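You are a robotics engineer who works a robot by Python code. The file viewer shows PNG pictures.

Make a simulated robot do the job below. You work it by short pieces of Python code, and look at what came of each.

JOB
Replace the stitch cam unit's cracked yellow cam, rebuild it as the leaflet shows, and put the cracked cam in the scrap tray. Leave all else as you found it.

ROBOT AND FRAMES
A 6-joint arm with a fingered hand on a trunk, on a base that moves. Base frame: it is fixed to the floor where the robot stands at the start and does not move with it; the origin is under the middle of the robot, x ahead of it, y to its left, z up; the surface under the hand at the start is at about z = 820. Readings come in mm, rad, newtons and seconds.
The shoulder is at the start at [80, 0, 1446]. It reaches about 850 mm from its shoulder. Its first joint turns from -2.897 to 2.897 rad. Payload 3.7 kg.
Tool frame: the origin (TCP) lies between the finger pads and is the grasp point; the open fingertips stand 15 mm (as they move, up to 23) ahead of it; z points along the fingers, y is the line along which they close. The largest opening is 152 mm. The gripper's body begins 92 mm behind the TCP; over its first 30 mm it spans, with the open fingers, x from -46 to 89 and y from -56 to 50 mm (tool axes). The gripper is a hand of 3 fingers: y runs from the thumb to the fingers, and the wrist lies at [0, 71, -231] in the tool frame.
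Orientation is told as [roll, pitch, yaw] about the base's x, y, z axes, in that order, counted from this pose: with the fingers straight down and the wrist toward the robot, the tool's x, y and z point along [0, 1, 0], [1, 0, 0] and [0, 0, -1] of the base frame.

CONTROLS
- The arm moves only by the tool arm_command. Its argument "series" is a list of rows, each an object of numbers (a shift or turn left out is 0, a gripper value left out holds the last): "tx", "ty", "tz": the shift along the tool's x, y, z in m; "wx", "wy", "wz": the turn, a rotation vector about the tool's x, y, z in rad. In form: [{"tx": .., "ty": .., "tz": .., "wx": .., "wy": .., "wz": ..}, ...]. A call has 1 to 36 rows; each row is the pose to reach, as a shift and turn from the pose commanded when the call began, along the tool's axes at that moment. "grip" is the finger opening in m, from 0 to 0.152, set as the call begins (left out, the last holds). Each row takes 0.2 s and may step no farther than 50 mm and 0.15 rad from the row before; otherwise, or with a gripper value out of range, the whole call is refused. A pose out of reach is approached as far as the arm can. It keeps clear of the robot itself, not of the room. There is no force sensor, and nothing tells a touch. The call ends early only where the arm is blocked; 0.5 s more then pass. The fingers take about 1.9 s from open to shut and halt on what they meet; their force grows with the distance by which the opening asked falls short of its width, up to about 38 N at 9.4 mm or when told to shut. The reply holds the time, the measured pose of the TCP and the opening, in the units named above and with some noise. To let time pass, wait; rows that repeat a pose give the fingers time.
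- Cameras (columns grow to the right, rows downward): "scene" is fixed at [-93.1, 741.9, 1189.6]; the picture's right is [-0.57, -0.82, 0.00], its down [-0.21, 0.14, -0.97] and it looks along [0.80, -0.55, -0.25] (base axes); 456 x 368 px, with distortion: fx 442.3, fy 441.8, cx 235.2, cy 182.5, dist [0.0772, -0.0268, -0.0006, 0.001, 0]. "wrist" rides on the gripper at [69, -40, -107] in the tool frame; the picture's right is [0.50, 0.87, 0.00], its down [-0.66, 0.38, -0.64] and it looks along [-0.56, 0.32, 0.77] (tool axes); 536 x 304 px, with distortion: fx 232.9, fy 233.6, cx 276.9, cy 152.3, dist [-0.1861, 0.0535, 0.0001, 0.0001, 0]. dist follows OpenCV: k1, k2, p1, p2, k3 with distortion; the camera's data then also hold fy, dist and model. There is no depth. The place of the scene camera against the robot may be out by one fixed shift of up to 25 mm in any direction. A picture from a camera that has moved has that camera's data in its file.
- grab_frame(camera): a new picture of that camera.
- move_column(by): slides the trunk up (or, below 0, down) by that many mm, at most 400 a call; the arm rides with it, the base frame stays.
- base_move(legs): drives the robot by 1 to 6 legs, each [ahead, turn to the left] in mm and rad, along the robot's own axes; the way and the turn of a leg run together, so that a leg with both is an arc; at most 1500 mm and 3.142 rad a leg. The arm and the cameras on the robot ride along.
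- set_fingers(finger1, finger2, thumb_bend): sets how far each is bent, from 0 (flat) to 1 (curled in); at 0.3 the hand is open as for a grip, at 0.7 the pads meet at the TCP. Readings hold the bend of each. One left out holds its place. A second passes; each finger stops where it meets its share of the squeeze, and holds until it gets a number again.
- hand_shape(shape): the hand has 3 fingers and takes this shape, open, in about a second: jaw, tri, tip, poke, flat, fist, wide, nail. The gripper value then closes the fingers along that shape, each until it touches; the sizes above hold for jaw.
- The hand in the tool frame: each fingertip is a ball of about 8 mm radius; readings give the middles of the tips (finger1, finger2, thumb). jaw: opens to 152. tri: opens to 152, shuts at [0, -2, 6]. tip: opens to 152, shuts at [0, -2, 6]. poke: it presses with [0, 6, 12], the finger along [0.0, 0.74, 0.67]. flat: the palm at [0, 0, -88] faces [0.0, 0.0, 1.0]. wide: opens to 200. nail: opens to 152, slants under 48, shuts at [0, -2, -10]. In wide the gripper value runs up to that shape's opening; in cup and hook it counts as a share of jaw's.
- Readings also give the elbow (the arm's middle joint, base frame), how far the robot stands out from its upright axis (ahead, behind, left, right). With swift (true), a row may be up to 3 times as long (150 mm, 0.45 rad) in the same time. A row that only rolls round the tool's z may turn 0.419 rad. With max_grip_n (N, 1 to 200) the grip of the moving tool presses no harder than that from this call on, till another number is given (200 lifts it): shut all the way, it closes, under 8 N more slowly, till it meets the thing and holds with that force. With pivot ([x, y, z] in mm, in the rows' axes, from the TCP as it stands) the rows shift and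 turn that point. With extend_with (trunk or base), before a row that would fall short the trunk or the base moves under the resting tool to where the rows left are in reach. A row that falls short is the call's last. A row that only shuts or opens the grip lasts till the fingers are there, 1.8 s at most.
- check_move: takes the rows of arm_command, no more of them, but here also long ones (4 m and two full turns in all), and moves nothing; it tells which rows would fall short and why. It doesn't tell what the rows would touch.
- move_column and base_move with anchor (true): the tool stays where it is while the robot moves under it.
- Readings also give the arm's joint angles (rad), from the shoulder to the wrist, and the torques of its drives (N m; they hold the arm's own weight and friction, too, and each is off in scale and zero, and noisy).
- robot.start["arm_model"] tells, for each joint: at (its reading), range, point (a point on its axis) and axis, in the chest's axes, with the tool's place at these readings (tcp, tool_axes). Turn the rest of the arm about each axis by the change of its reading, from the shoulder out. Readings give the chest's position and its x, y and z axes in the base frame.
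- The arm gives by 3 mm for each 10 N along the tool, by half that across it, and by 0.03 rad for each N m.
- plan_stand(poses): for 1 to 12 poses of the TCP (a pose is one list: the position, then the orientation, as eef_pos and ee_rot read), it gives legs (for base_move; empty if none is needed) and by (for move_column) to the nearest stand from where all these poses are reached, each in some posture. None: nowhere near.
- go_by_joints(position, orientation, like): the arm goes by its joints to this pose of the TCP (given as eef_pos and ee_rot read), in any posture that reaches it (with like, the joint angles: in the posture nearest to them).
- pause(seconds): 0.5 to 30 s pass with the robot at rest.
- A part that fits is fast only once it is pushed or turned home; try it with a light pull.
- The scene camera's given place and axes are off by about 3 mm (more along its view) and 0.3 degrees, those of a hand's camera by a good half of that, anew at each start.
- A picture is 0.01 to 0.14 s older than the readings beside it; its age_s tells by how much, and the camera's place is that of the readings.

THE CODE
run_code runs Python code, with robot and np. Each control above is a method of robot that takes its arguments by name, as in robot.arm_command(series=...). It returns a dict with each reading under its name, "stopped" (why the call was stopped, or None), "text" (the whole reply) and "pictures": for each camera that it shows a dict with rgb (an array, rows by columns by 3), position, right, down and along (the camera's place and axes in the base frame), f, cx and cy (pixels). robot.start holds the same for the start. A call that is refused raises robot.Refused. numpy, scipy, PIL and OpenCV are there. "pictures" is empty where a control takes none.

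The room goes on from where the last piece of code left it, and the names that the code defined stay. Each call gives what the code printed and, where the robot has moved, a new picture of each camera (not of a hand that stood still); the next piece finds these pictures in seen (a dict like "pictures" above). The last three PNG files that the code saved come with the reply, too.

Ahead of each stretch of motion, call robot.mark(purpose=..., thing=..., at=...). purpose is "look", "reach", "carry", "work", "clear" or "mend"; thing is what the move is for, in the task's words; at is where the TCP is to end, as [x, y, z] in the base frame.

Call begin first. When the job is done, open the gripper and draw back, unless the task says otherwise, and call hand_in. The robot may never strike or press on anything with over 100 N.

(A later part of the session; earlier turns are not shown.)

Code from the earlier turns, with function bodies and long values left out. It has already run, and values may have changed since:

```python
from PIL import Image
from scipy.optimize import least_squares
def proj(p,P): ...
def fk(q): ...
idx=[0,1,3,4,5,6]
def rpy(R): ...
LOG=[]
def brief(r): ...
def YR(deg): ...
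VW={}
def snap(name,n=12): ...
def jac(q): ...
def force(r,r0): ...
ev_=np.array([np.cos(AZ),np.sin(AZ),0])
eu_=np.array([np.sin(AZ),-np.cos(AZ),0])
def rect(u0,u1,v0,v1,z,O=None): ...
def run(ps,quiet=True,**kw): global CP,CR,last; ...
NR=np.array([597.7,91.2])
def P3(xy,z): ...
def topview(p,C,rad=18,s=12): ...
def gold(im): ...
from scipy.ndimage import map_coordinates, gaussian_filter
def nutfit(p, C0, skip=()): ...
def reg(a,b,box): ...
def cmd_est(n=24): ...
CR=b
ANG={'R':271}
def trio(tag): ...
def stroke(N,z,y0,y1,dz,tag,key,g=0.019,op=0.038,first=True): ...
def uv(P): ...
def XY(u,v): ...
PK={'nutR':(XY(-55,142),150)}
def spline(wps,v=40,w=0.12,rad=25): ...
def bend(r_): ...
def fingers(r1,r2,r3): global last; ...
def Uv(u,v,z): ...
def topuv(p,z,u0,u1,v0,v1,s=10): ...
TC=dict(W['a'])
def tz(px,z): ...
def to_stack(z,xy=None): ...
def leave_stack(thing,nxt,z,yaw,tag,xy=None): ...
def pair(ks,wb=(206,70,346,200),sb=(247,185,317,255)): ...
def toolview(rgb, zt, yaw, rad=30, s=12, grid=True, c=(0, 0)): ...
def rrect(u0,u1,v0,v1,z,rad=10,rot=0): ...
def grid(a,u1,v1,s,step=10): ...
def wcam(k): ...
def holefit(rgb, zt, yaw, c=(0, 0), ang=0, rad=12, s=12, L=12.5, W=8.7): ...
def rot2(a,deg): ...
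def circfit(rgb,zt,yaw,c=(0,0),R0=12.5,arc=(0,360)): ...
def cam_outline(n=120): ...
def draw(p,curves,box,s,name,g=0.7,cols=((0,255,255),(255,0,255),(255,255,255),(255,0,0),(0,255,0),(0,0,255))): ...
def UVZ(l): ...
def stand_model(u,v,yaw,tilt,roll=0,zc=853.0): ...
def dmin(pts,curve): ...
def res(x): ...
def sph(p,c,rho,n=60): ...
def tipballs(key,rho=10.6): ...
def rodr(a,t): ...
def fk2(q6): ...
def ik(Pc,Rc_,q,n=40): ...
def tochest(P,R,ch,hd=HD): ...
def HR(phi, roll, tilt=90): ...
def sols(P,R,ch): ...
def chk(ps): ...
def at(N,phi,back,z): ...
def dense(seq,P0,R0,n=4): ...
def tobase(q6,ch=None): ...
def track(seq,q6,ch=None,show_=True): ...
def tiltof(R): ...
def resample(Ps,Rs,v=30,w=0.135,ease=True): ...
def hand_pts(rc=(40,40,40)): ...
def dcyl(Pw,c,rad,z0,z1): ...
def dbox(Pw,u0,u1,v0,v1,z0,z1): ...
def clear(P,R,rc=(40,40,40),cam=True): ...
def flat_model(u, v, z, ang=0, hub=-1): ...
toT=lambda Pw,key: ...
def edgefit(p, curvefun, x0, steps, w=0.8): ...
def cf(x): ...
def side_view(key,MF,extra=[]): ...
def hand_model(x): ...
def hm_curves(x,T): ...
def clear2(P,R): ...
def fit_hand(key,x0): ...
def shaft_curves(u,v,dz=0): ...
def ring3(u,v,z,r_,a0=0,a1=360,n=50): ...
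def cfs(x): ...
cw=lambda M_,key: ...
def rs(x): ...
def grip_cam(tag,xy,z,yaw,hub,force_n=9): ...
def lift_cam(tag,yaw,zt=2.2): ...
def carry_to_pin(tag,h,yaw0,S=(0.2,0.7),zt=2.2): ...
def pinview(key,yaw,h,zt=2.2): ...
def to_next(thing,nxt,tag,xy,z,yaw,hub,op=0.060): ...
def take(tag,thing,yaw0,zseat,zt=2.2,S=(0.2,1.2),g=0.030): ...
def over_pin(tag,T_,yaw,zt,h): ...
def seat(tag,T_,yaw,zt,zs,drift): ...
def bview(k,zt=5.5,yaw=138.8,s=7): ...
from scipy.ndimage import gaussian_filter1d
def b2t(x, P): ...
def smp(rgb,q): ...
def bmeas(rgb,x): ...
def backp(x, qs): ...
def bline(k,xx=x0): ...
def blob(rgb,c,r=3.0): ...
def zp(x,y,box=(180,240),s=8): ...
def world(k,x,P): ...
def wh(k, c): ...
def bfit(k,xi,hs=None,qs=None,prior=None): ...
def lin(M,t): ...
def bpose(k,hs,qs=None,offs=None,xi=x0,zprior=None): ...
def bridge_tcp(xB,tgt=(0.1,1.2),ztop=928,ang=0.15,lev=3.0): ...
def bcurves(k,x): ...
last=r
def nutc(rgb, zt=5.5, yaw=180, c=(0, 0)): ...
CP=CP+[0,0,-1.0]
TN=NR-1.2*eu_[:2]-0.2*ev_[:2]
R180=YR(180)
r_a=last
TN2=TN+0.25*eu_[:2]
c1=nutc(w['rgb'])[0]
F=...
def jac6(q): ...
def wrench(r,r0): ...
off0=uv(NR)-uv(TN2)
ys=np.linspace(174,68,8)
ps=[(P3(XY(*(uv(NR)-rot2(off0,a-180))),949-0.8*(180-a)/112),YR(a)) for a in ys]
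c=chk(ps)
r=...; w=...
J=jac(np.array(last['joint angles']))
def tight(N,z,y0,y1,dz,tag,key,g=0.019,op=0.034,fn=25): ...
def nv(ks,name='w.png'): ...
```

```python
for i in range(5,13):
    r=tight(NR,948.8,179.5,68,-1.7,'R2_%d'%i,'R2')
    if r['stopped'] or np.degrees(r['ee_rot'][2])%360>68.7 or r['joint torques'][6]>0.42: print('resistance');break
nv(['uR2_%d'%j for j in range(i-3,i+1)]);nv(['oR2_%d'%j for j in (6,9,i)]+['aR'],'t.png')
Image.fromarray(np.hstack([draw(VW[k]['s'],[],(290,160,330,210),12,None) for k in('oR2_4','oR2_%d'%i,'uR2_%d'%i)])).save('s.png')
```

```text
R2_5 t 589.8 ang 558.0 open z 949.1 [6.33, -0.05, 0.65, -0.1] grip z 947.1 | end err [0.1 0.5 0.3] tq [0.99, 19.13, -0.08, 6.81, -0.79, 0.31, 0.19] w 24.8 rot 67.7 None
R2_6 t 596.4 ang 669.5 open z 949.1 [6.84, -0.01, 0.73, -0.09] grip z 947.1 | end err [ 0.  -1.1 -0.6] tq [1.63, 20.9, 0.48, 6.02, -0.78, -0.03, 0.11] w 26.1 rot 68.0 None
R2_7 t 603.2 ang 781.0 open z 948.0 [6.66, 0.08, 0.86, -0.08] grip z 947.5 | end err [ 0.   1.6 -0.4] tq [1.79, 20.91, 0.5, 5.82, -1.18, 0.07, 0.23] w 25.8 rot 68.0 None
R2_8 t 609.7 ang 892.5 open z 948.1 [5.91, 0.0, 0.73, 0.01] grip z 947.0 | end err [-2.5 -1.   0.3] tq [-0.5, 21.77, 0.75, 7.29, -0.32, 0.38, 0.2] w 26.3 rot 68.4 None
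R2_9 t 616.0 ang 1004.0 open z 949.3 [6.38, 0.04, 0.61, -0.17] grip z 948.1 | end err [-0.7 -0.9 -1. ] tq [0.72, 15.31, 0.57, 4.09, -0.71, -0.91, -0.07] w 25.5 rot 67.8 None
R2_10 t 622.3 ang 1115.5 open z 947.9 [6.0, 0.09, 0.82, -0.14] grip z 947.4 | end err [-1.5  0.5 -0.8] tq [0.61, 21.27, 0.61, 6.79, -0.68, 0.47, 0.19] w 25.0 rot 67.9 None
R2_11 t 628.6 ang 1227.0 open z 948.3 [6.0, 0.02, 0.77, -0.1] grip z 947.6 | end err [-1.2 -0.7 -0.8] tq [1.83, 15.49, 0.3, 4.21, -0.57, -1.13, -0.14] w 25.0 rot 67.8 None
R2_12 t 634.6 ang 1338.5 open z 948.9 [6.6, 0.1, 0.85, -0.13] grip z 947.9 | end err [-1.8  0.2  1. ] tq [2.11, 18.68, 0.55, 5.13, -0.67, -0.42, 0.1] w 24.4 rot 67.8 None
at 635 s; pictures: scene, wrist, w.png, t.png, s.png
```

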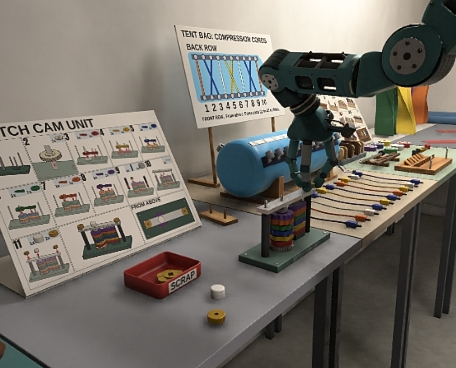

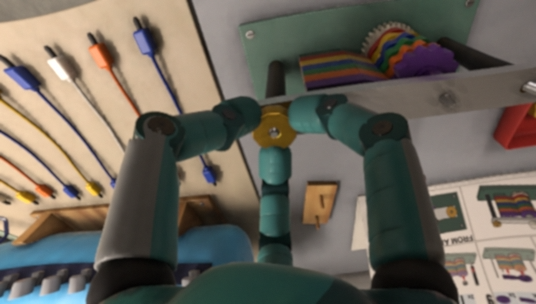

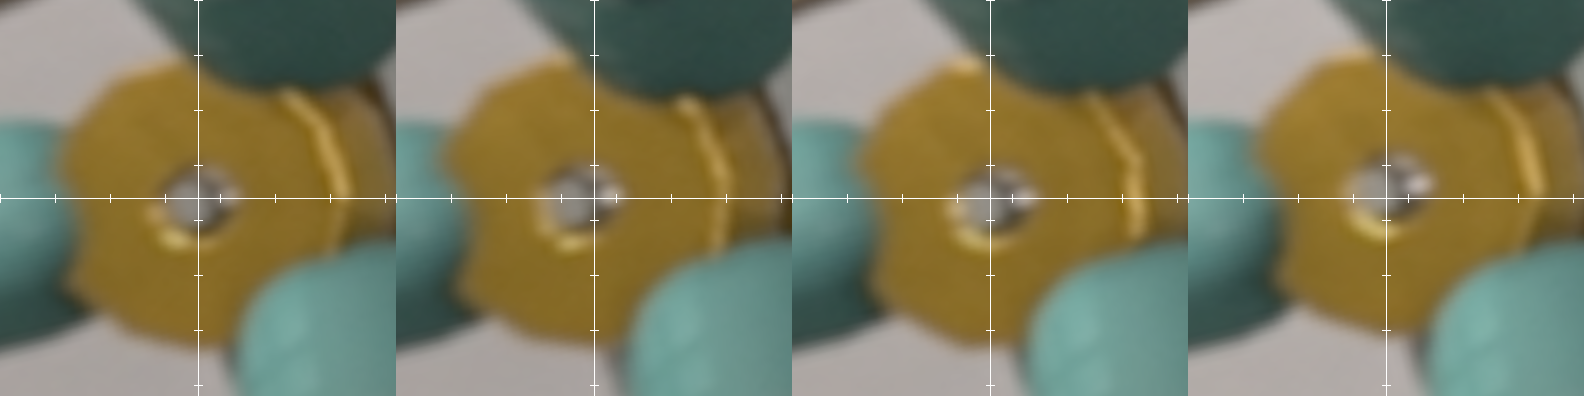

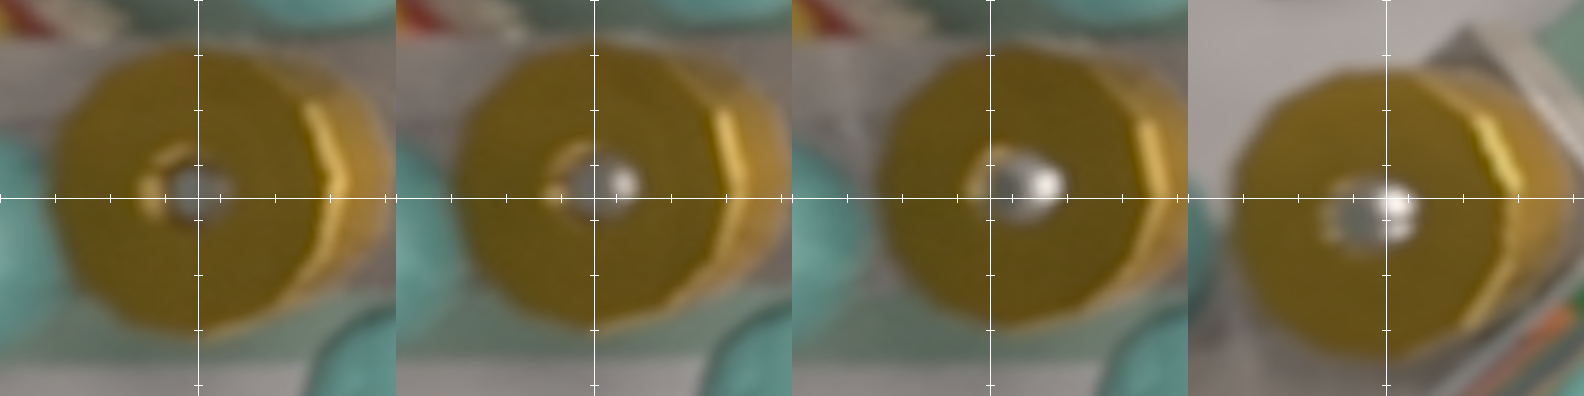

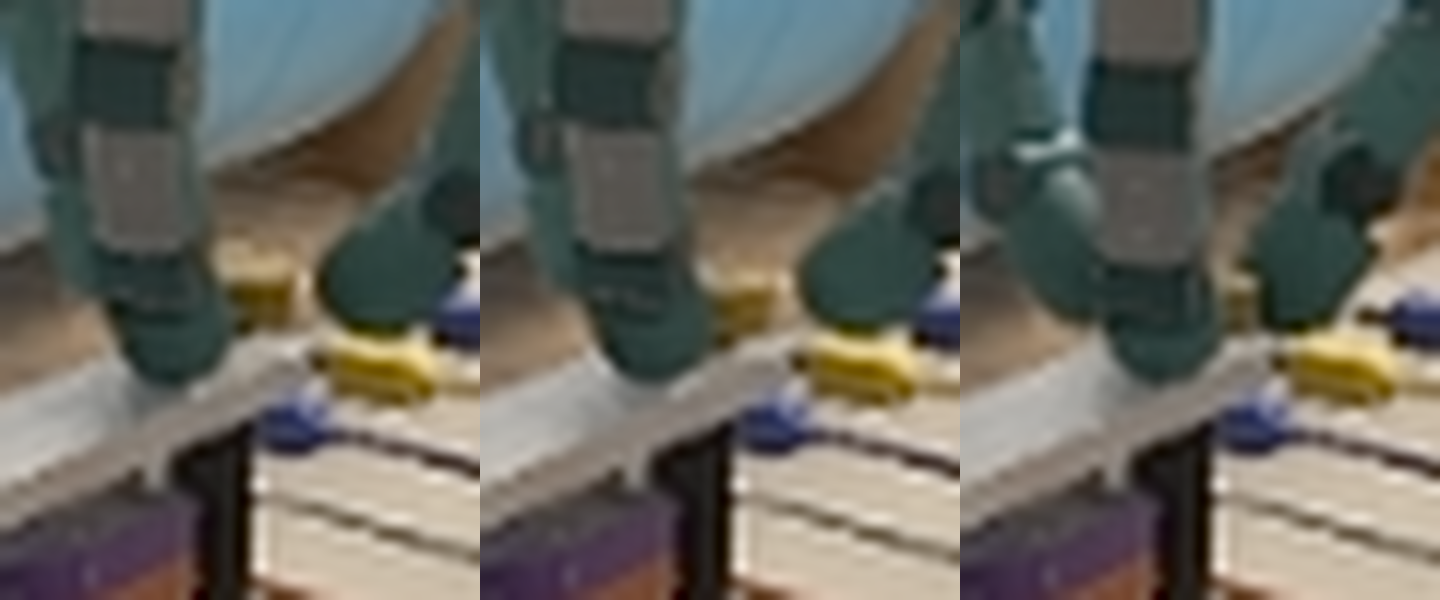

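```python
r=tight(NR,948.6,179.5,68,-1.5,'R2_13','R2');print(r['fingertips'])
nv(['oR2_12','uR2_12','oR2_13','uR2_13'])
```

```text
R2_13 t 640.8 ang 1450.0 open z 949.2 [6.55, -0.03, 0.69, -0.05] grip z 948.6 | end err [-0.5 -1.3  0.9] tq [-0.02, 17.05, 0.41, 4.39, -0.09, -0.01, 0.02] w 23.2 rot 68.0 None
[[15.5, 9.1, 4.7], [-15.4, 9.7, 5.1], [0.4, -17.7, 5.0]]
at 641 s; pictures: scene, wrist, w.png
```

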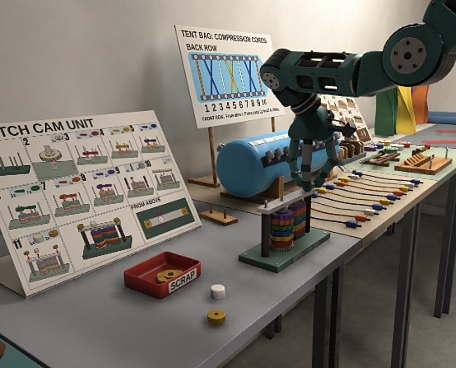

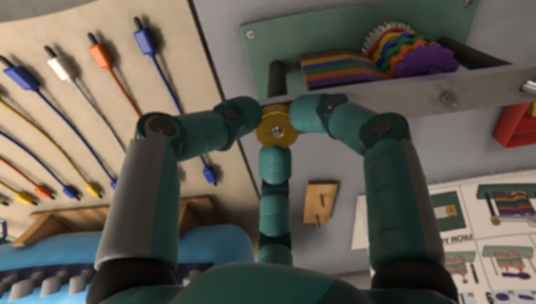

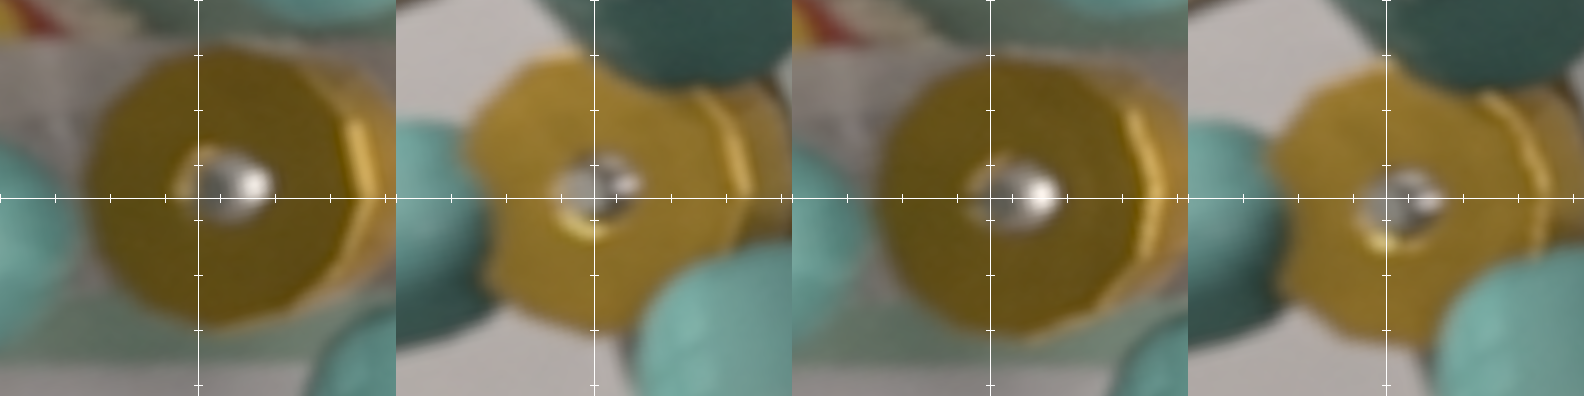

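```python
r=tight(NR,948.2,179.5,68,-1.2,'R2_14','R2');print(r['fingertips'])
nv(['oR2_13','uR2_13','oR2_14','uR2_14'])
```

```text
R2_14 t 647.4 ang 1561.5 open z 947.8 [6.46, 0.05, 0.82, -0.13] grip z 946.5 | end err [-0.9  1.1 -0.7] tq [2.92, 17.73, 0.22, 4.51, -0.79, -0.79, 0.23] w 26.2 rot 68.6 None
[[15.2, 8.9, 5.1], [-14.7, 8.5, 3.7], [-0.2, -18.8, 5.0]]
at 647 s; pictures: scene, wrist, w.png
```

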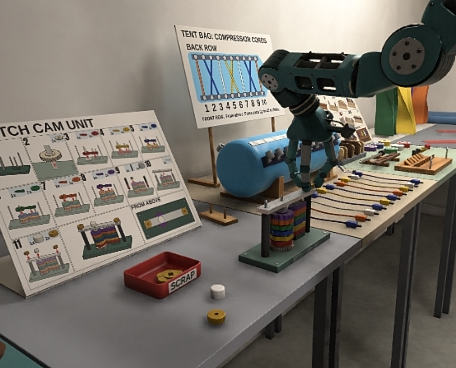

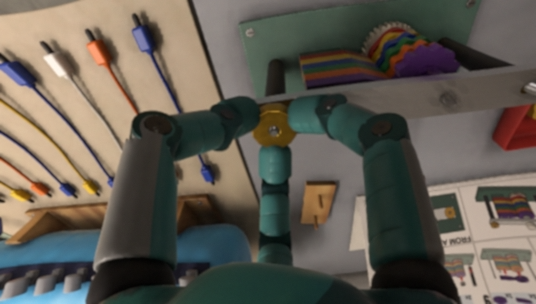

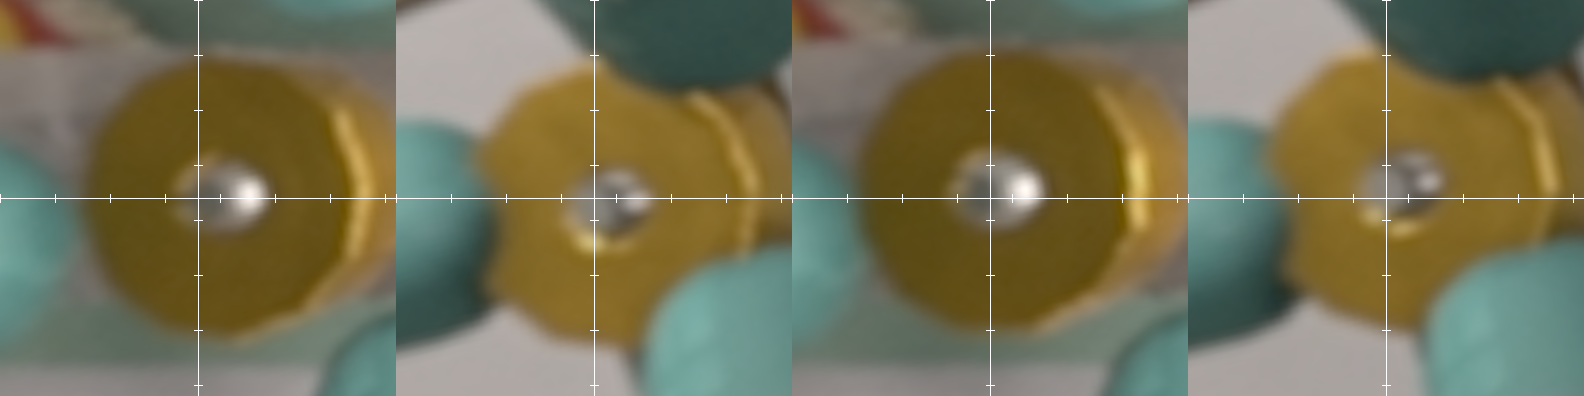

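```python
def nutphase(rgb,zt=6.0):
    yaw=180;c,_=nutc(rgb,zt,yaw);R=YR(yaw);caz=np.radians(yaw+120-18.75);lum=rgb.sum(2).astype(float);g=gold(rgb);pts=[]
    for a in np.radians(np.r_[np.arange(-24,28,1.5),np.arange(100,142,1.5),np.arange(-142,-100,1.5)]):
        d=np.array([np.cos(a+caz),np.sin(a+caz)]);rr=np.arange(10.5,15,0.03);U=c+rr[:,None]*d
        q=proj(TC,(U[:,:1]*eu_+U[:,1:]*ev_+[0,0,-zt])@R)
        if abs(a)<1: v=gaussian_filter1d(map_coordinates(lum,q.T[::-1],order=3),5);k=np.argmax(v[:110]);pts.append((*U[k],1))
        else: v=gaussian_filter1d(map_coordinates(g,q.T[::-1],order=3),5,order=1);k=np.argmin(v);pts.append((*U[k],0))
    P=np.array(pts)
    def f(x):
        d=P[:,:2]-x[:2];an=np.arctan2(d[:,1],d[:,0]);b=(an-x[2])%(np.pi/6)-np.pi/12
        return np.hypot(*d.T)*np.cos(b)-np.where(P[:,2]>0,x[3],x[4])
    s=sorted([least_squares(f,[c[0],c[1],ph,12.3,12.7],loss='soft_l1',f_scale=.1) for ph in np.radians([0,7,15,22])],key=lambda s:s.cost)
    return round(np.degrees(s[0].x[2])%30,1),round(s[0].cost,2)
def wr6(r,r0):
    J=jac(np.array(r['joint angles']));dt=(np.array(r['joint torques'])-r0['joint torques'])[idx];return np.linalg.solve(J.T,dt)
ref=dict(VW['oR5']['r']);ref['joint torques']=np.mean([VW[k]['r']['joint torques'] for k in('oR4','oR5','oR6','oR7')],0)
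for i in range(2,15):
    o,u=VW['oR2_%d'%i],VW['uR2_%d'%i]
    po,pu=nutphase(o['w']['rgb']),nutphase(u['w']['rgb'])
    print(i,po,pu,'slip',round((pu[0]-po[0]+10)%30-10,1),'rot',np.degrees(u['r']['ee_rot'][2]).round(1),wr6(u['r'],ref).round(2))
```

```text
2 (np.float64(26.1), np.float64(0.56)) (np.float64(28.8), np.float64(0.4)) slip 2.7 rot 67.7 [ 1.76 -0.73 -1.87  0.05 -0.28  0.07]
3 (np.float64(5.4), np.float64(0.16)) (np.float64(6.1), np.float64(0.52)) slip 0.7 rot 68.2 [-5.4  -5.86  2.48  0.89 -1.45  0.15]
4 (np.float64(13.4), np.float64(0.32)) (np.float64(16.9), np.float64(0.35)) slip 3.5 rot 67.7 [ 5.82 -2.48 -2.06  0.19  1.07 -0.24]
5 (np.float64(24.2), np.float64(0.41)) (np.float64(26.6), np.float64(0.28)) slip 2.4 rot 67.7 [-4.97 -2.5   4.7   0.22 -1.93  0.47]
6 (np.float64(5.6), np.float64(0.16)) (np.float64(4.4), np.float64(0.37)) slip -1.2 rot 68.0 [ 6.3  -4.12  2.04  0.47  1.11 -0.35]
7 (np.float64(12.8), np.float64(0.21)) (np.float64(13.5), np.float64(0.16)) slip 0.7 rot 68.0 [ 7.83 -4.68  1.    0.14  1.48 -0.38]
8 (np.float64(20.0), np.float64(0.33)) (np.float64(21.7), np.float64(0.27)) slip 1.7 rot 68.4 [ 2.69  0.61  5.21 -0.01 -0.39  0.06]
9 (np.float64(0.7), np.float64(0.36)) (np.float64(3.3), np.float64(0.27)) slip 2.6 rot 67.8 [-4.34 -0.9  -1.36 -0.32 -0.38  0.02]
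10 (np.float64(10.4), np.float64(0.13)) (np.float64(8.3), np.float64(0.26)) slip -2.1 rot 67.9 [ 3.99 -2.21  3.3   0.17  0.03  0.04]
11 (np.float64(17.2), np.float64(0.28)) (np.float64(18.5), np.float64(0.26)) slip 1.3 rot 67.8 [-5.14 -3.01 -0.12  0.38 -0.44 -0.14]
12 (np.float64(26.8), np.float64(0.29)) (np.float64(29.4), np.float64(0.39)) slip 2.6 rot 67.8 [ 2.94 -4.44  0.05  0.57  0.71 -0.43]
13 (np.float64(4.8), np.float64(0.21)) (np.float64(7.8), np.float64(0.17)) slip 3.0 rot 68.0 [ 3.26 -0.16 -4.45 -0.1   0.52 -0.14]
14 (np.float64(14.1), np.float64(0.4)) (np.float64(28.7), np.float64(0.37)) slip 14.6 rot 68.6 [ 2.74 -5.54 -1.35  0.65  0.98 -0.76]
at 647 s; pictures: none, as the robot has not moved
```

```python
ro=run([(CP,CR)]+[(P3(NR,948.2),YR(a)) for a in (72,86,100)],grip=0.034);w,s_=snap('oR2_15',8);p0=nutphase(w['rgb'])
r0=run([(CP,CR)],grip=0.018,max_grip_n=30);w,s_=snap('gR2_15',8);p1=nutphase(w['rgb'])
r=run([(P3(NR,947.4),YR(a)) for a in (96,89,82,76)]);w,s_=snap('uR2_15',8);p2=nutphase(w['rgb'])
for nm,p,rr in(('open',p0,ro),('grip',p1,r0),('turned',p2,r)):
    y=np.degrees(rr['ee_rot'][2]);print(nm,p,'yaw',y.round(1),'world phase',((p[0]+y-180)%30).round(1),rr['joint torques'],rr['gripper_width'],rr['eef_pos'])
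pa=nutphase(VW['aR']['w']['rgb'],4);print('original',pa,(pa[0]+138.8-180)%30)
nv(['oR2_15','gR2_15','uR2_15','aR'])
```

```text
open (np.float64(0.4), np.float64(0.29)) yaw 100.3 world phase 10.7 [-0.75, 15.63, 0.14, 6.08, -0.41, 0.0, -0.13] 33.1 [596.8, 89.6, 947.8]
grip (np.float64(8.7), np.float64(2.01)) yaw 99.9 world phase 18.6 [-1.77, 20.75, -0.02, 7.48, -0.36, 0.91, 0.16] 23.8 [597.3, 89.2, 945.8]
turned (np.float64(11.0), np.float64(0.23)) yaw 76.9 world phase 27.9 [-0.57, 22.28, 0.03, 8.11, -0.51, 0.45, 0.4] 23.8 [595.1, 91.3, 946.4]
original (np.float64(10.3), np.float64(0.15)) 29.100000000000023
at 652 s; pictures: scene, wrist, w.png
```

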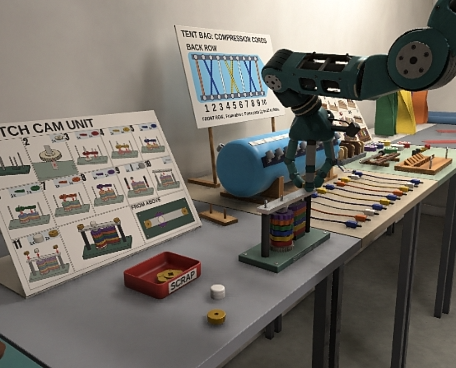

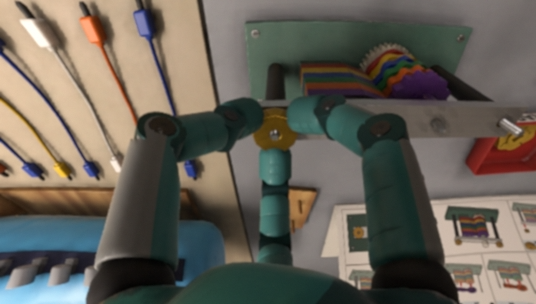

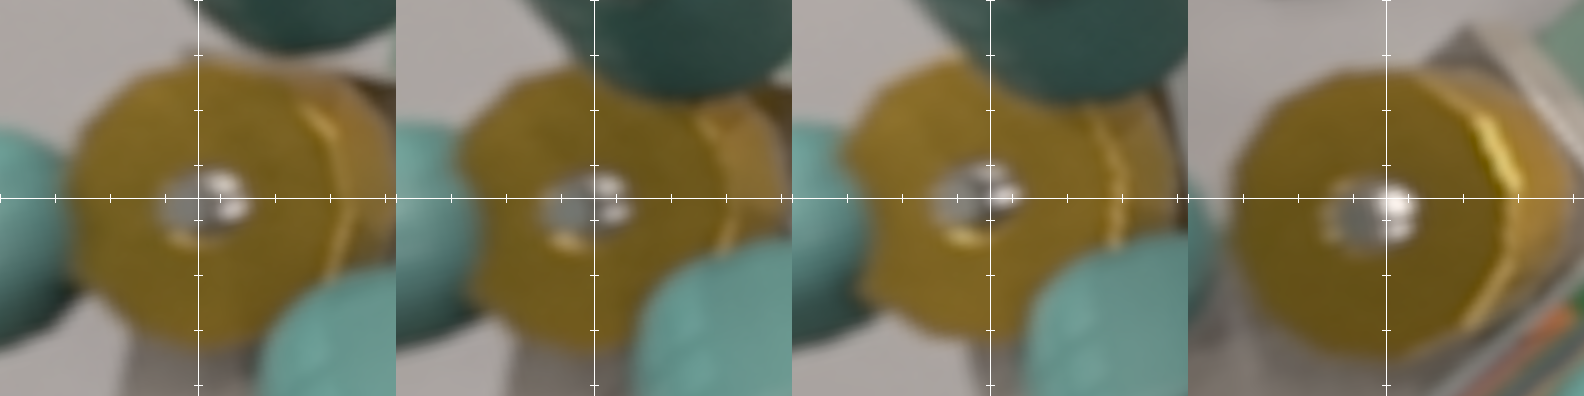

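```python
r=run([(P3(NR,947.4),YR(76)),(P3(NR,947.4),YR(72)),(P3(NR,947.6),YR(68)),(P3(NR,949.6),YR(68))],grip=0.014,max_grip_n=38);w,s_=snap('vR2_15',8);p3=nutphase(w['rgb'])
y=np.degrees(r['ee_rot'][2]);print(p3,'yaw',y.round(1),'world phase',((p3[0]+y-180)%30).round(1),r['joint torques'],r['gripper_width'],r['eef_pos'],wr6(r,ref),force(r,ref))
nv(['uR2_14','uR2_15','vR2_15','aR'])
```

```text
(np.float64(10.6), np.float64(0.22)) yaw 69.1 world phase 19.7 [-0.04, 24.74, 0.24, 7.88, -0.41, 1.25, 0.53] 24.1 [594.7, 91.5, 945.9] [12.81 -1.32  3.15  0.19  1.12 -0.35] [8.03 2.14 5.05]
at 654 s; pictures: scene, wrist, w.png
```

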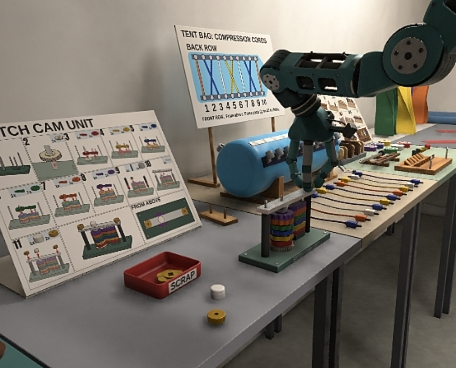

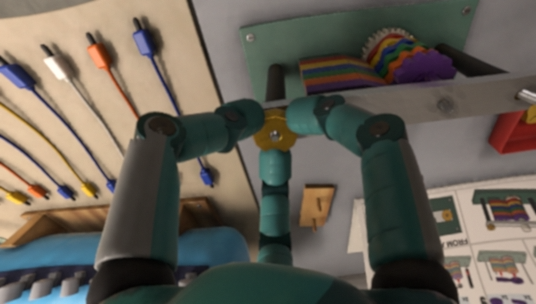

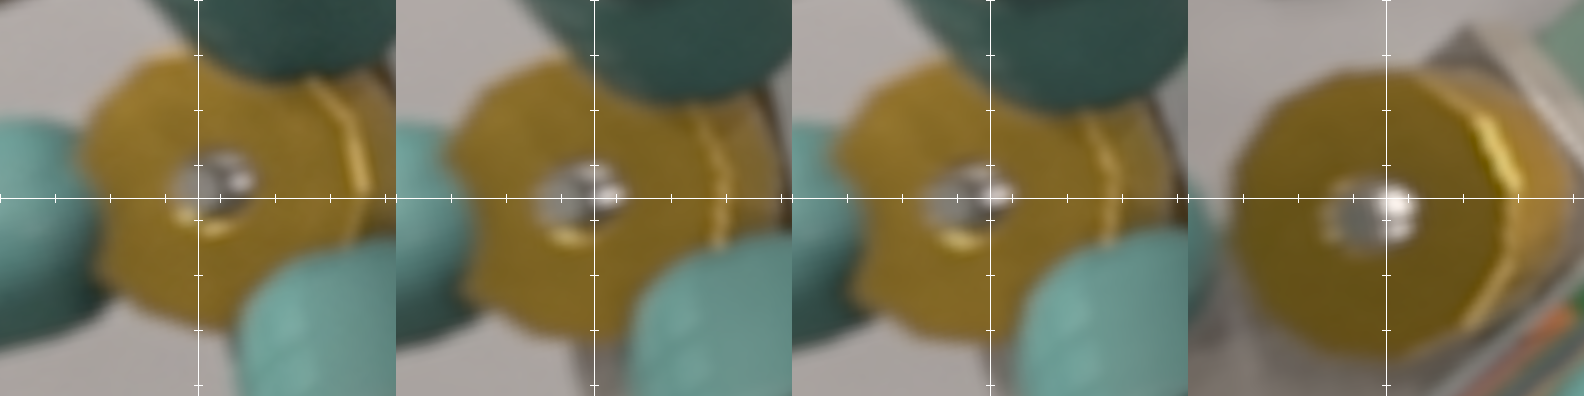

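```python
a=[]
for k,zt in(('oR1',2),('oR2',2),('oR3',6),('oR2_15',6.5)):
    c,e=nutc(VW[k]['w']['rgb'],zt);print(k,c,e,VW[k]['r']['eef_pos'])
    a.append(toolview(VW[k]['w']['rgb'],zt,180,rad=15,s=14,c=c))
b=[]
for k,zt in(('oR4',6),('oR5',6),('uR2_14',6),('vR2_15',4.5)):
    c,e=nutc(VW[k]['w']['rgb'],zt);print(k,c,e,VW[k]['r']['eef_pos'])
    b.append(toolview(VW[k]['w']['rgb'],zt,180,rad=15,s=14,c=c))
Image.fromarray(np.vstack([np.hstack(a),np.hstack(b)])).save('w.png')
```

```text
oR1 [-0.15 -2.7 ] 0.12 [599.1, 90.5, 943.6]
oR2 [-0.35 -1.18] 0.09 [598.4, 90.8, 943.8]
oR3 [-0.1  -1.82] 0.15 [598.5, 91.2, 948.5]
oR2_15 [-0.74 -0.67] 0.1 [596.8, 89.6, 947.8]
oR4 [ 0.11 -2.73] 0.2 [598.2, 89.8, 948.7]
oR5 [ 0.11 -1.34] 0.1 [597.8, 90.2, 947.5]
uR2_14 [ 1.08 -2.08] 0.11 [596.8, 92.3, 946.3]
vR2_15 [0.03 0.53] 0.2 [594.7, 91.5, 945.9]
at 654 s; pictures: w.png
```

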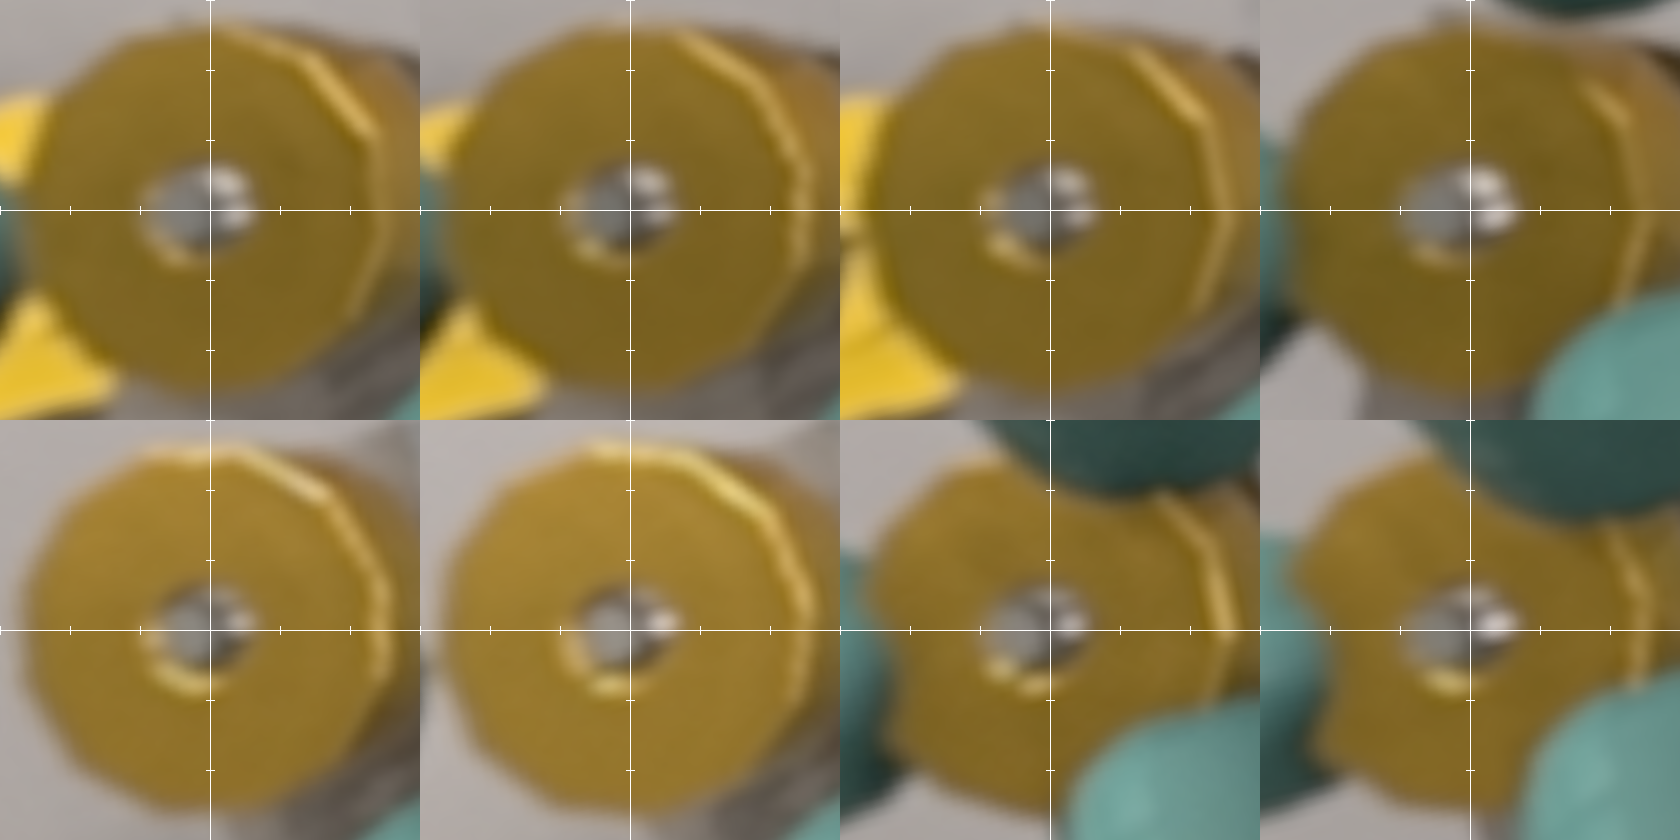

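```python
NLp=PK['nutL'][0];RL_=YR(200)
sv=(CP.copy(),CR.copy());CP=P3(NR,964);CR=YR(76)
def toL(): return spline([(P3(NR,975),YR(84),14),(P3(XY(-25,60),975),YR(150),30),(P3(XY(-50,230),940),YR(196),30),(P3(NLp,900),RL_,26),(P3(NLp,862),RL_,24),(P3(NLp,849),RL_,9),(P3(NLp,843),RL_,5)],w=0.14)
ps=toL();CP,CR=sv
print(len(ps),chk([(P3(NR,964),YR(76))]+ps))
for p,R in ps: print(uv(p),p[2].round(1),np.degrees(rpy(R)).round(1))
```

```text
22 None
[  -0.16 -106.91] 973.5 [ 0.   0.  83.7]
[ -2.83 -88.95] 975.0 [ 0.   0.  91.5]
[ -5.77 -69.25] 975.0 [ 0.   0.  99.2]
[ -8.7  -49.54] 975.0 [  0.   0. 107.]
[-11.63 -29.83] 975.0 [  0.    0.  114.7]
[-14.56 -10.13] 975.0 [  0.    0.  122.4]
[-17.5    9.58] 975.0 [  0.    0.  130.2]
[-20.43  29.28] 975.0 [  0.    0.  137.9]
[-23.35  48.95] 974.6 [  0.    0.  145.7]
[-26.82  72.41] 972.1 [  0.    0.  153.4]
[-30.96 100.54] 966.7 [  0.   0. 161.]
[-35.09 128.61] 960.9 [  0.    0.  168.6]
[-39.22 156.68] 955.1 [  0.    0.  176.2]
[-43.35 184.75] 949.3 [   0.     0.  -176.2]
[-47.41 212.55] 943.1 [   0.     0.  -168.7]
[-50.75 237.23] 931.9 [   0.     0.  -163.3]
[-53.06 256.95] 915.5 [   0.     0.  -161.5]
[-54.73 271.61] 896.2 [   0.    0. -160.]
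[-55. 274.] 872.9 [   0.    0. -160.]
[-55. 274.] 855.6 [   0.    0. -160.]
[-55. 274.] 847.8 [   0.    0. -160.]
[-55. 274.] 843.0 [   0.    0. -160.]
at 654 s; pictures: scene, wrist
```

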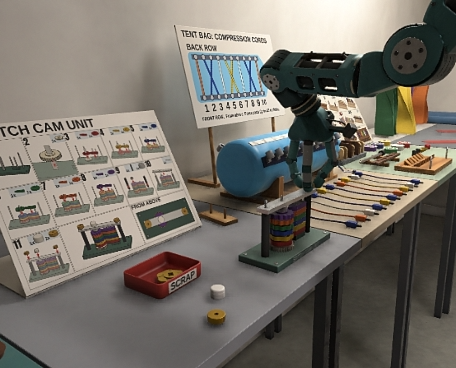

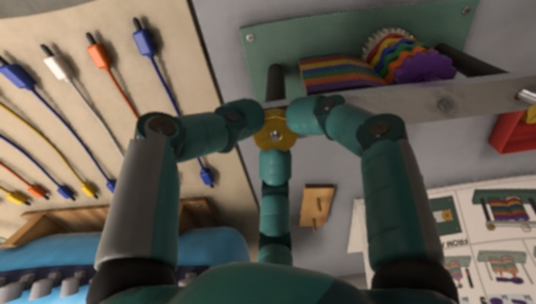

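```python
robot.mark(purpose='clear',thing='right nut',at=P3(NR,964).tolist())
run([(CP,CR),(CP,CR)]+spline([(P3(NR,953),YR(69),4),(P3(NR,964),YR(76),10)]),grip=0.040);snap('lvR2',10)
robot.mark(purpose='reach',thing='left nut',at=P3(NLp,835).tolist())
r=run(toL());brief(r)
w,s_=snap('aL2',10);c,e=nutc(w['rgb'],842.5-830,200);print(c,e)
Image.fromarray(toolview(w['rgb'],842.5-830,200,rad=25,s=16)).save('w.png');draw(s_,[],(185,285,245,335),14,'s.png')
Image.fromarray(np.hstack([draw(VW[k]['s'],[],(290,170,330,210),16,None) for k in('hR','lvR2','aL2')])).save('t.png')
```

```text
t 661.2 stop None eef [424.4, 435.1, 839.1] err [ 1.57 -0.15 -3.9 ] rot [0.002, 0.002, -2.789] w 39.7 
  tips [[25.2, 13.9, 6.4], [-25.2, 13.9, 6.0], [-0.4, -27.2, 5.9]] 
  tq [-0.1, 16.97, 0.74, 5.17, -0.24, 0.42, -0.05] q [-0.803, 0.435, 0.0, 0.852, -0.63, -0.843, -2.07]
[-0.47 -0.38] 0.25
at 661 s; pictures: scene, wrist, w.png, s.png, t.png
```

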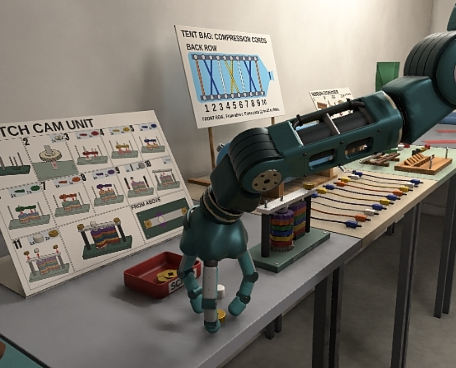

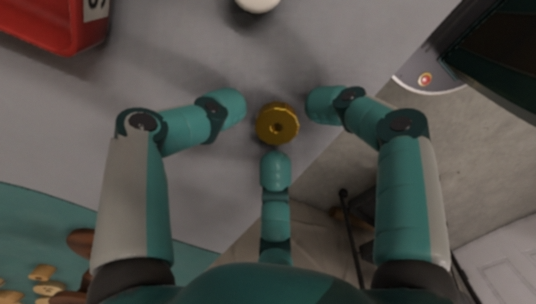

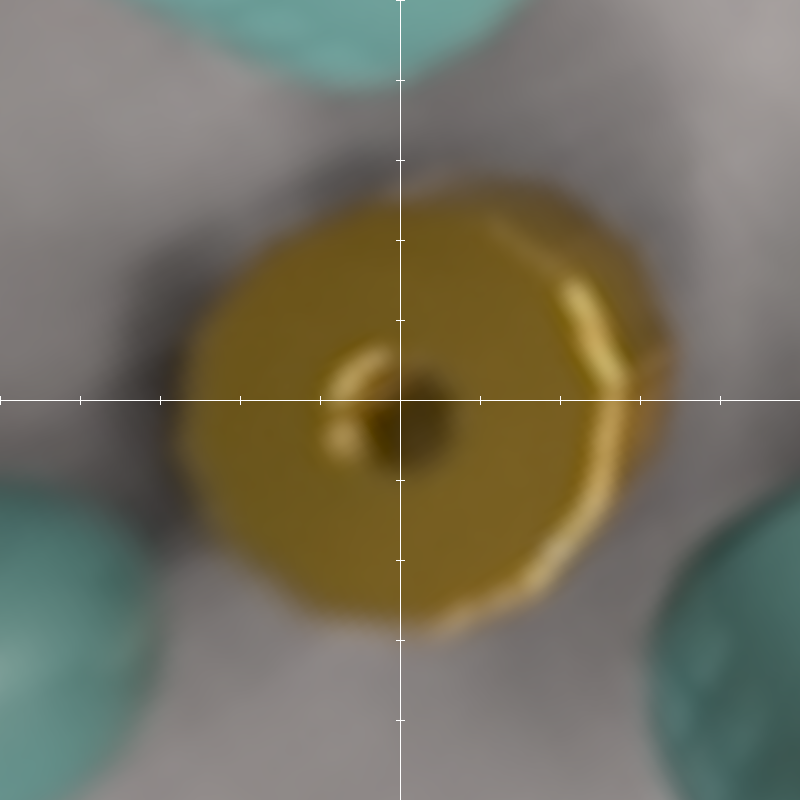

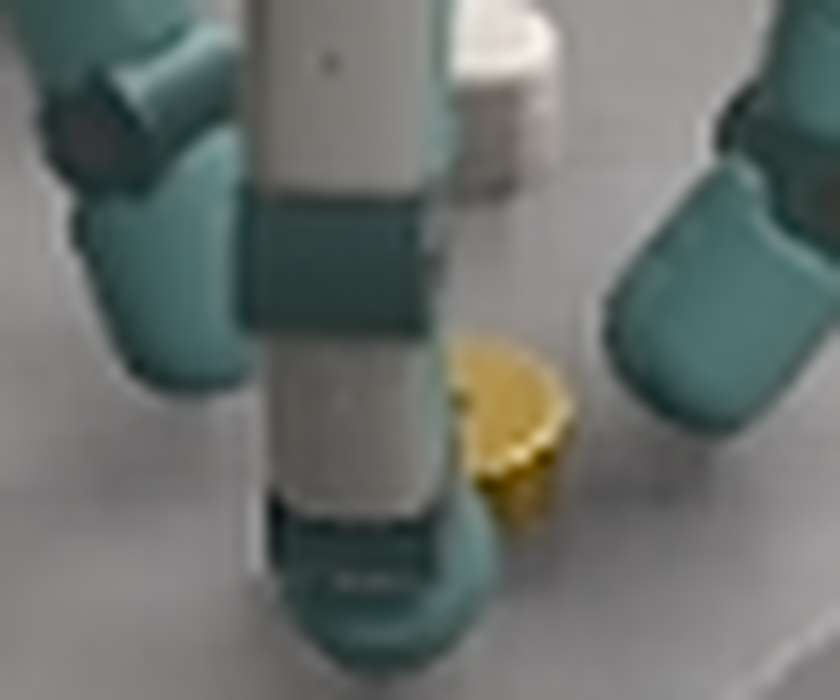

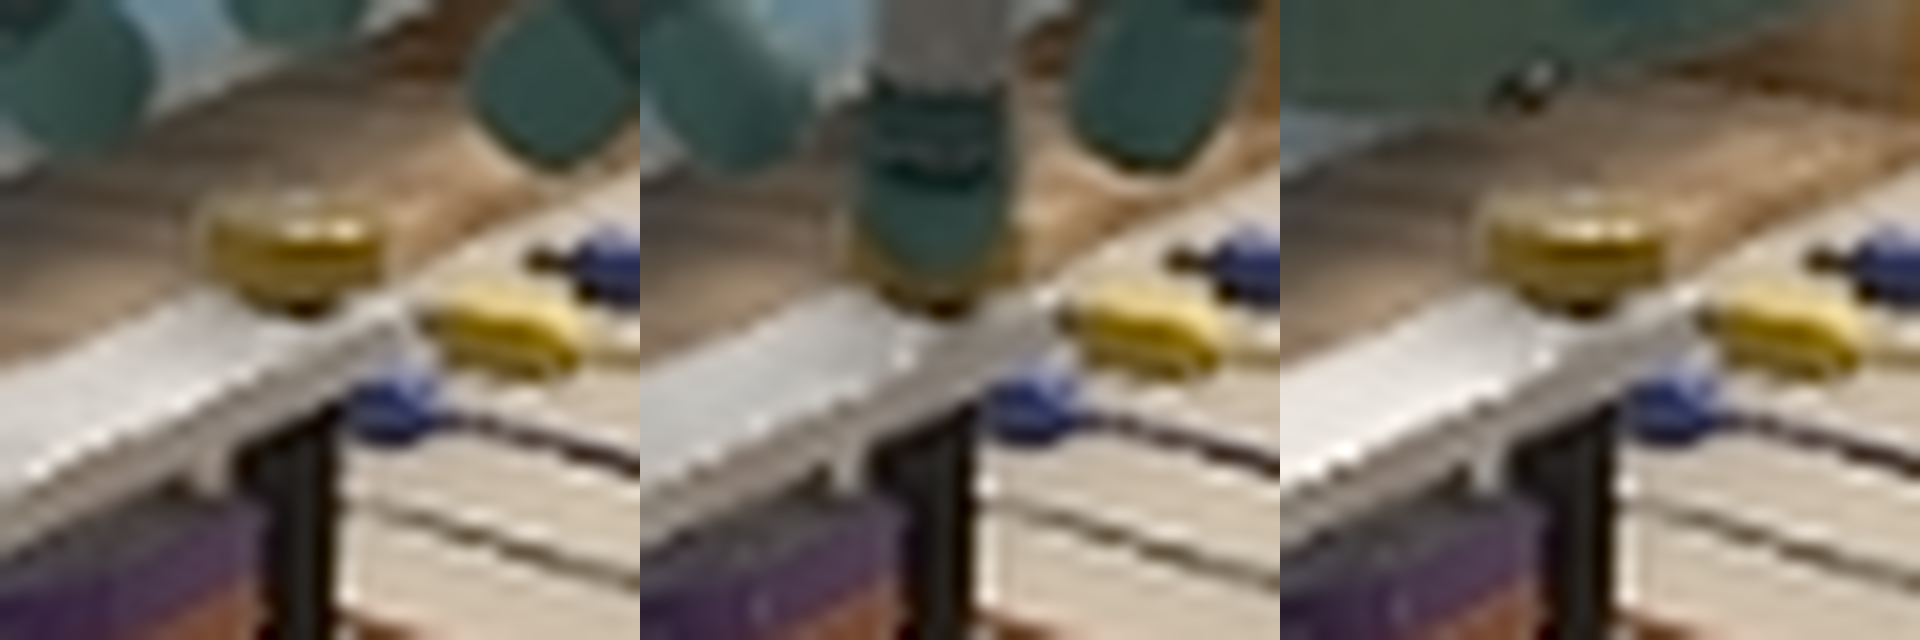

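```python
def fkb(r):
    p,R,_=fk(np.array(r['joint angles']));A=np.array(r['chest axes']).T;return np.array(r['chest position'])+A@p,A@R
for c,R,r in LOG[-12:]:
    p,Rm=fkb(r);print(r['t'],c.round(1),(p-c).round(1),(np.array(r['eef_pos'])-c).round(1),np.degrees(rpy(Rm)-rpy(R)).round(1),r['stopped'])
for k in('pkL','pkRup','upR','hR20','oR2_10','oR2_12','hL','aL'):
    p,Rm=fkb(VW[k]['r']);print(k,(p-VW[k]['CP']).round(1))
print(cmd_est(),CP)
```

```text
637.5 [597.7  91.2 948.6] [0.3 0.3 1.2] [-0.1 -0.7  0.6] [ 0.1  0.2 -0. ] None
638.6 [597.7  91.2 948.6] [ 0.6 -0.2 -0.1] [-0.1  0.3  0. ] [ 0.1 -0.1 -0. ] None
640.8 [597.7  91.2 947.1] [-0.3 -1.2 -0. ] [-0.5 -1.3  0.9] [ 0. -0.  0.] None
644.1 [597.7  91.2 948.2] [-0.1 -1.1 -0.8] [ 0.  -1.  -0.4] [ 0.   0.2 -0.1] None
645.6 [597.7  91.2 948.2] [-1.4 -0.3 -2.5] [-0.6 -0.9 -1.7] [ 0.   0.1 -0. ] None
647.4 [597.7  91.2 947. ] [ 0.3 -0.2 -0.1] [-0.9  1.1 -0.7] [-0.2  0.3  0.6] None
649.3 [597.7  91.2 948.2] [-0.6 -1.8 -0.7] [-0.9 -1.6 -0.4] [0.1 0.3 0.3] None
650.9 [597.7  91.2 948.2] [-1.5 -1.7 -2.1] [-0.4 -2.  -2.4] [ 0.2  0.2 -0. ] None
652.3 [597.7  91.2 947.4] [-2.2 -0.2  0.6] [-2.6  0.1 -1. ] [0.4 0.2 0.9] None
653.6 [597.7  91.2 949.6] [-3.7 -0.4 -3.1] [-3.   0.3 -3.7] [0.5 0.3 1. ] None
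656.3 [597.7  91.2 964. ] [ 0.8 -1.4 -2.7] [ 1.6 -2.  -3.4] [-0.   0.1  0. ] None
661.2 [422.8 435.2 843. ] [ 1.  -0.9 -2.9] [ 1.6 -0.1 -3.9] [0.1 0.1 0.3] None
pkL [-2.7 -2.1 -0.8]
pkRup [ 0.7 -0.7 -0.7]
upR [-0.4 -0.6 -1.6]
hR20 [-0.  -1.6 -1.1]
oR2_10 [ 0.8 -0.4 -1.6]
oR2_12 [1.2 0.1 0.6]
hL [ 0.4 -0.2 -2.1]
aL [-0.7 -0.8 -0.5]
(array([424.09, 433.98, 840.61]), array([[ 0.34, -0.94,  0.  ],
       [-0.94, -0.34,  0.  ],
       [-0.  , -0.  , -1.  ]]), np.float64(0.20357753489903407)) [422.83 435.25 843.  ]
at 661 s; pictures: scene, wrist
```

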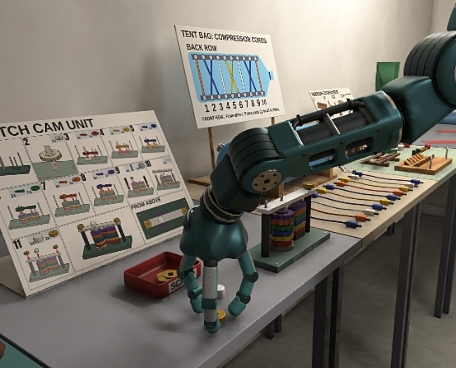

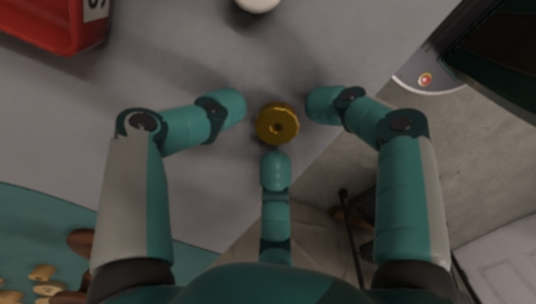

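```python
p,Rm,_=cmd_est(60);print(p,np.degrees(rpy(Rm)));CP=p.copy();CR=Rm.copy()
c,e=nutc(VW['aL2']['w']['rgb'],839.5-830,200);print(c)
# aim: nut centre at the same place in the hand as the self-centred grip
N2=CP[:2]+(c[0]-0.9)*eu_[:2]+(c[1]+0.9)*ev_[:2];print(uv(N2))
r_a=last
r=run(spline([(P3(N2,836.3),RL_,2.2)],rad=1));print(force(r,r_a),np.array(r['eef_pos'])-CP,r['fingertips'])
r=run([(CP,CR)],grip=0.017,max_grip_n=9);brief(r);print(force(r,r_a))
w,s_=snap('gL20',10)
for k in('gL20','pkL','upL','freeL','upR20'): print(k,nutc(VW[k]['w']['rgb'],5.5,202))
Image.fromarray(np.hstack([toolview(VW[k]['w']['rgb'],5.5,202,rad=20,s=13) for k in('gL20','upL','upR20')])).save('w.png')
```

```text
[424.11 433.94 840.66] [  -0.01    0.04 -159.92]
[ 0.63 -1.9 ]
[-54.47 271.35]
[-0.69 -0.57  0.2 ] [ 0.42 -0.21 -0.7 ] [[25.2, 13.9, 6.4], [-25.2, 13.9, 6.0], [-0.4, -27.2, 5.9]]
t 663.0 stop None eef [424.5, 432.8, 835.4] err [ 0.32 -0.11 -0.9 ] rot [0.002, 0.001, -2.789] w 25.6 
  tips [[16.2, 9.5, 4.9], [-14.5, 10.0, 4.4], [-0.1, -20.8, 4.3]] 
  tq [-0.17, 17.42, 0.33, 5.64, -0.29, 0.32, -0.07] q [-0.801, 0.438, 0.0, 0.829, -0.641, -0.827, -2.054]
[-0.63 -0.62  2.31]
gL20 (array([ 3.47, -1.11]), np.float64(0.27))
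pkL (array([ 1.59, -0.7 ]), np.float64(0.56))
upL (array([ 1.15, -1.19]), np.float64(0.15))
freeL (array([ 0.89, -0.95]), np.float64(0.2))
upR20 (array([ 1.96, -0.26]), np.float64(0.09))
at 663 s; pictures: scene, wrist, w.png
```

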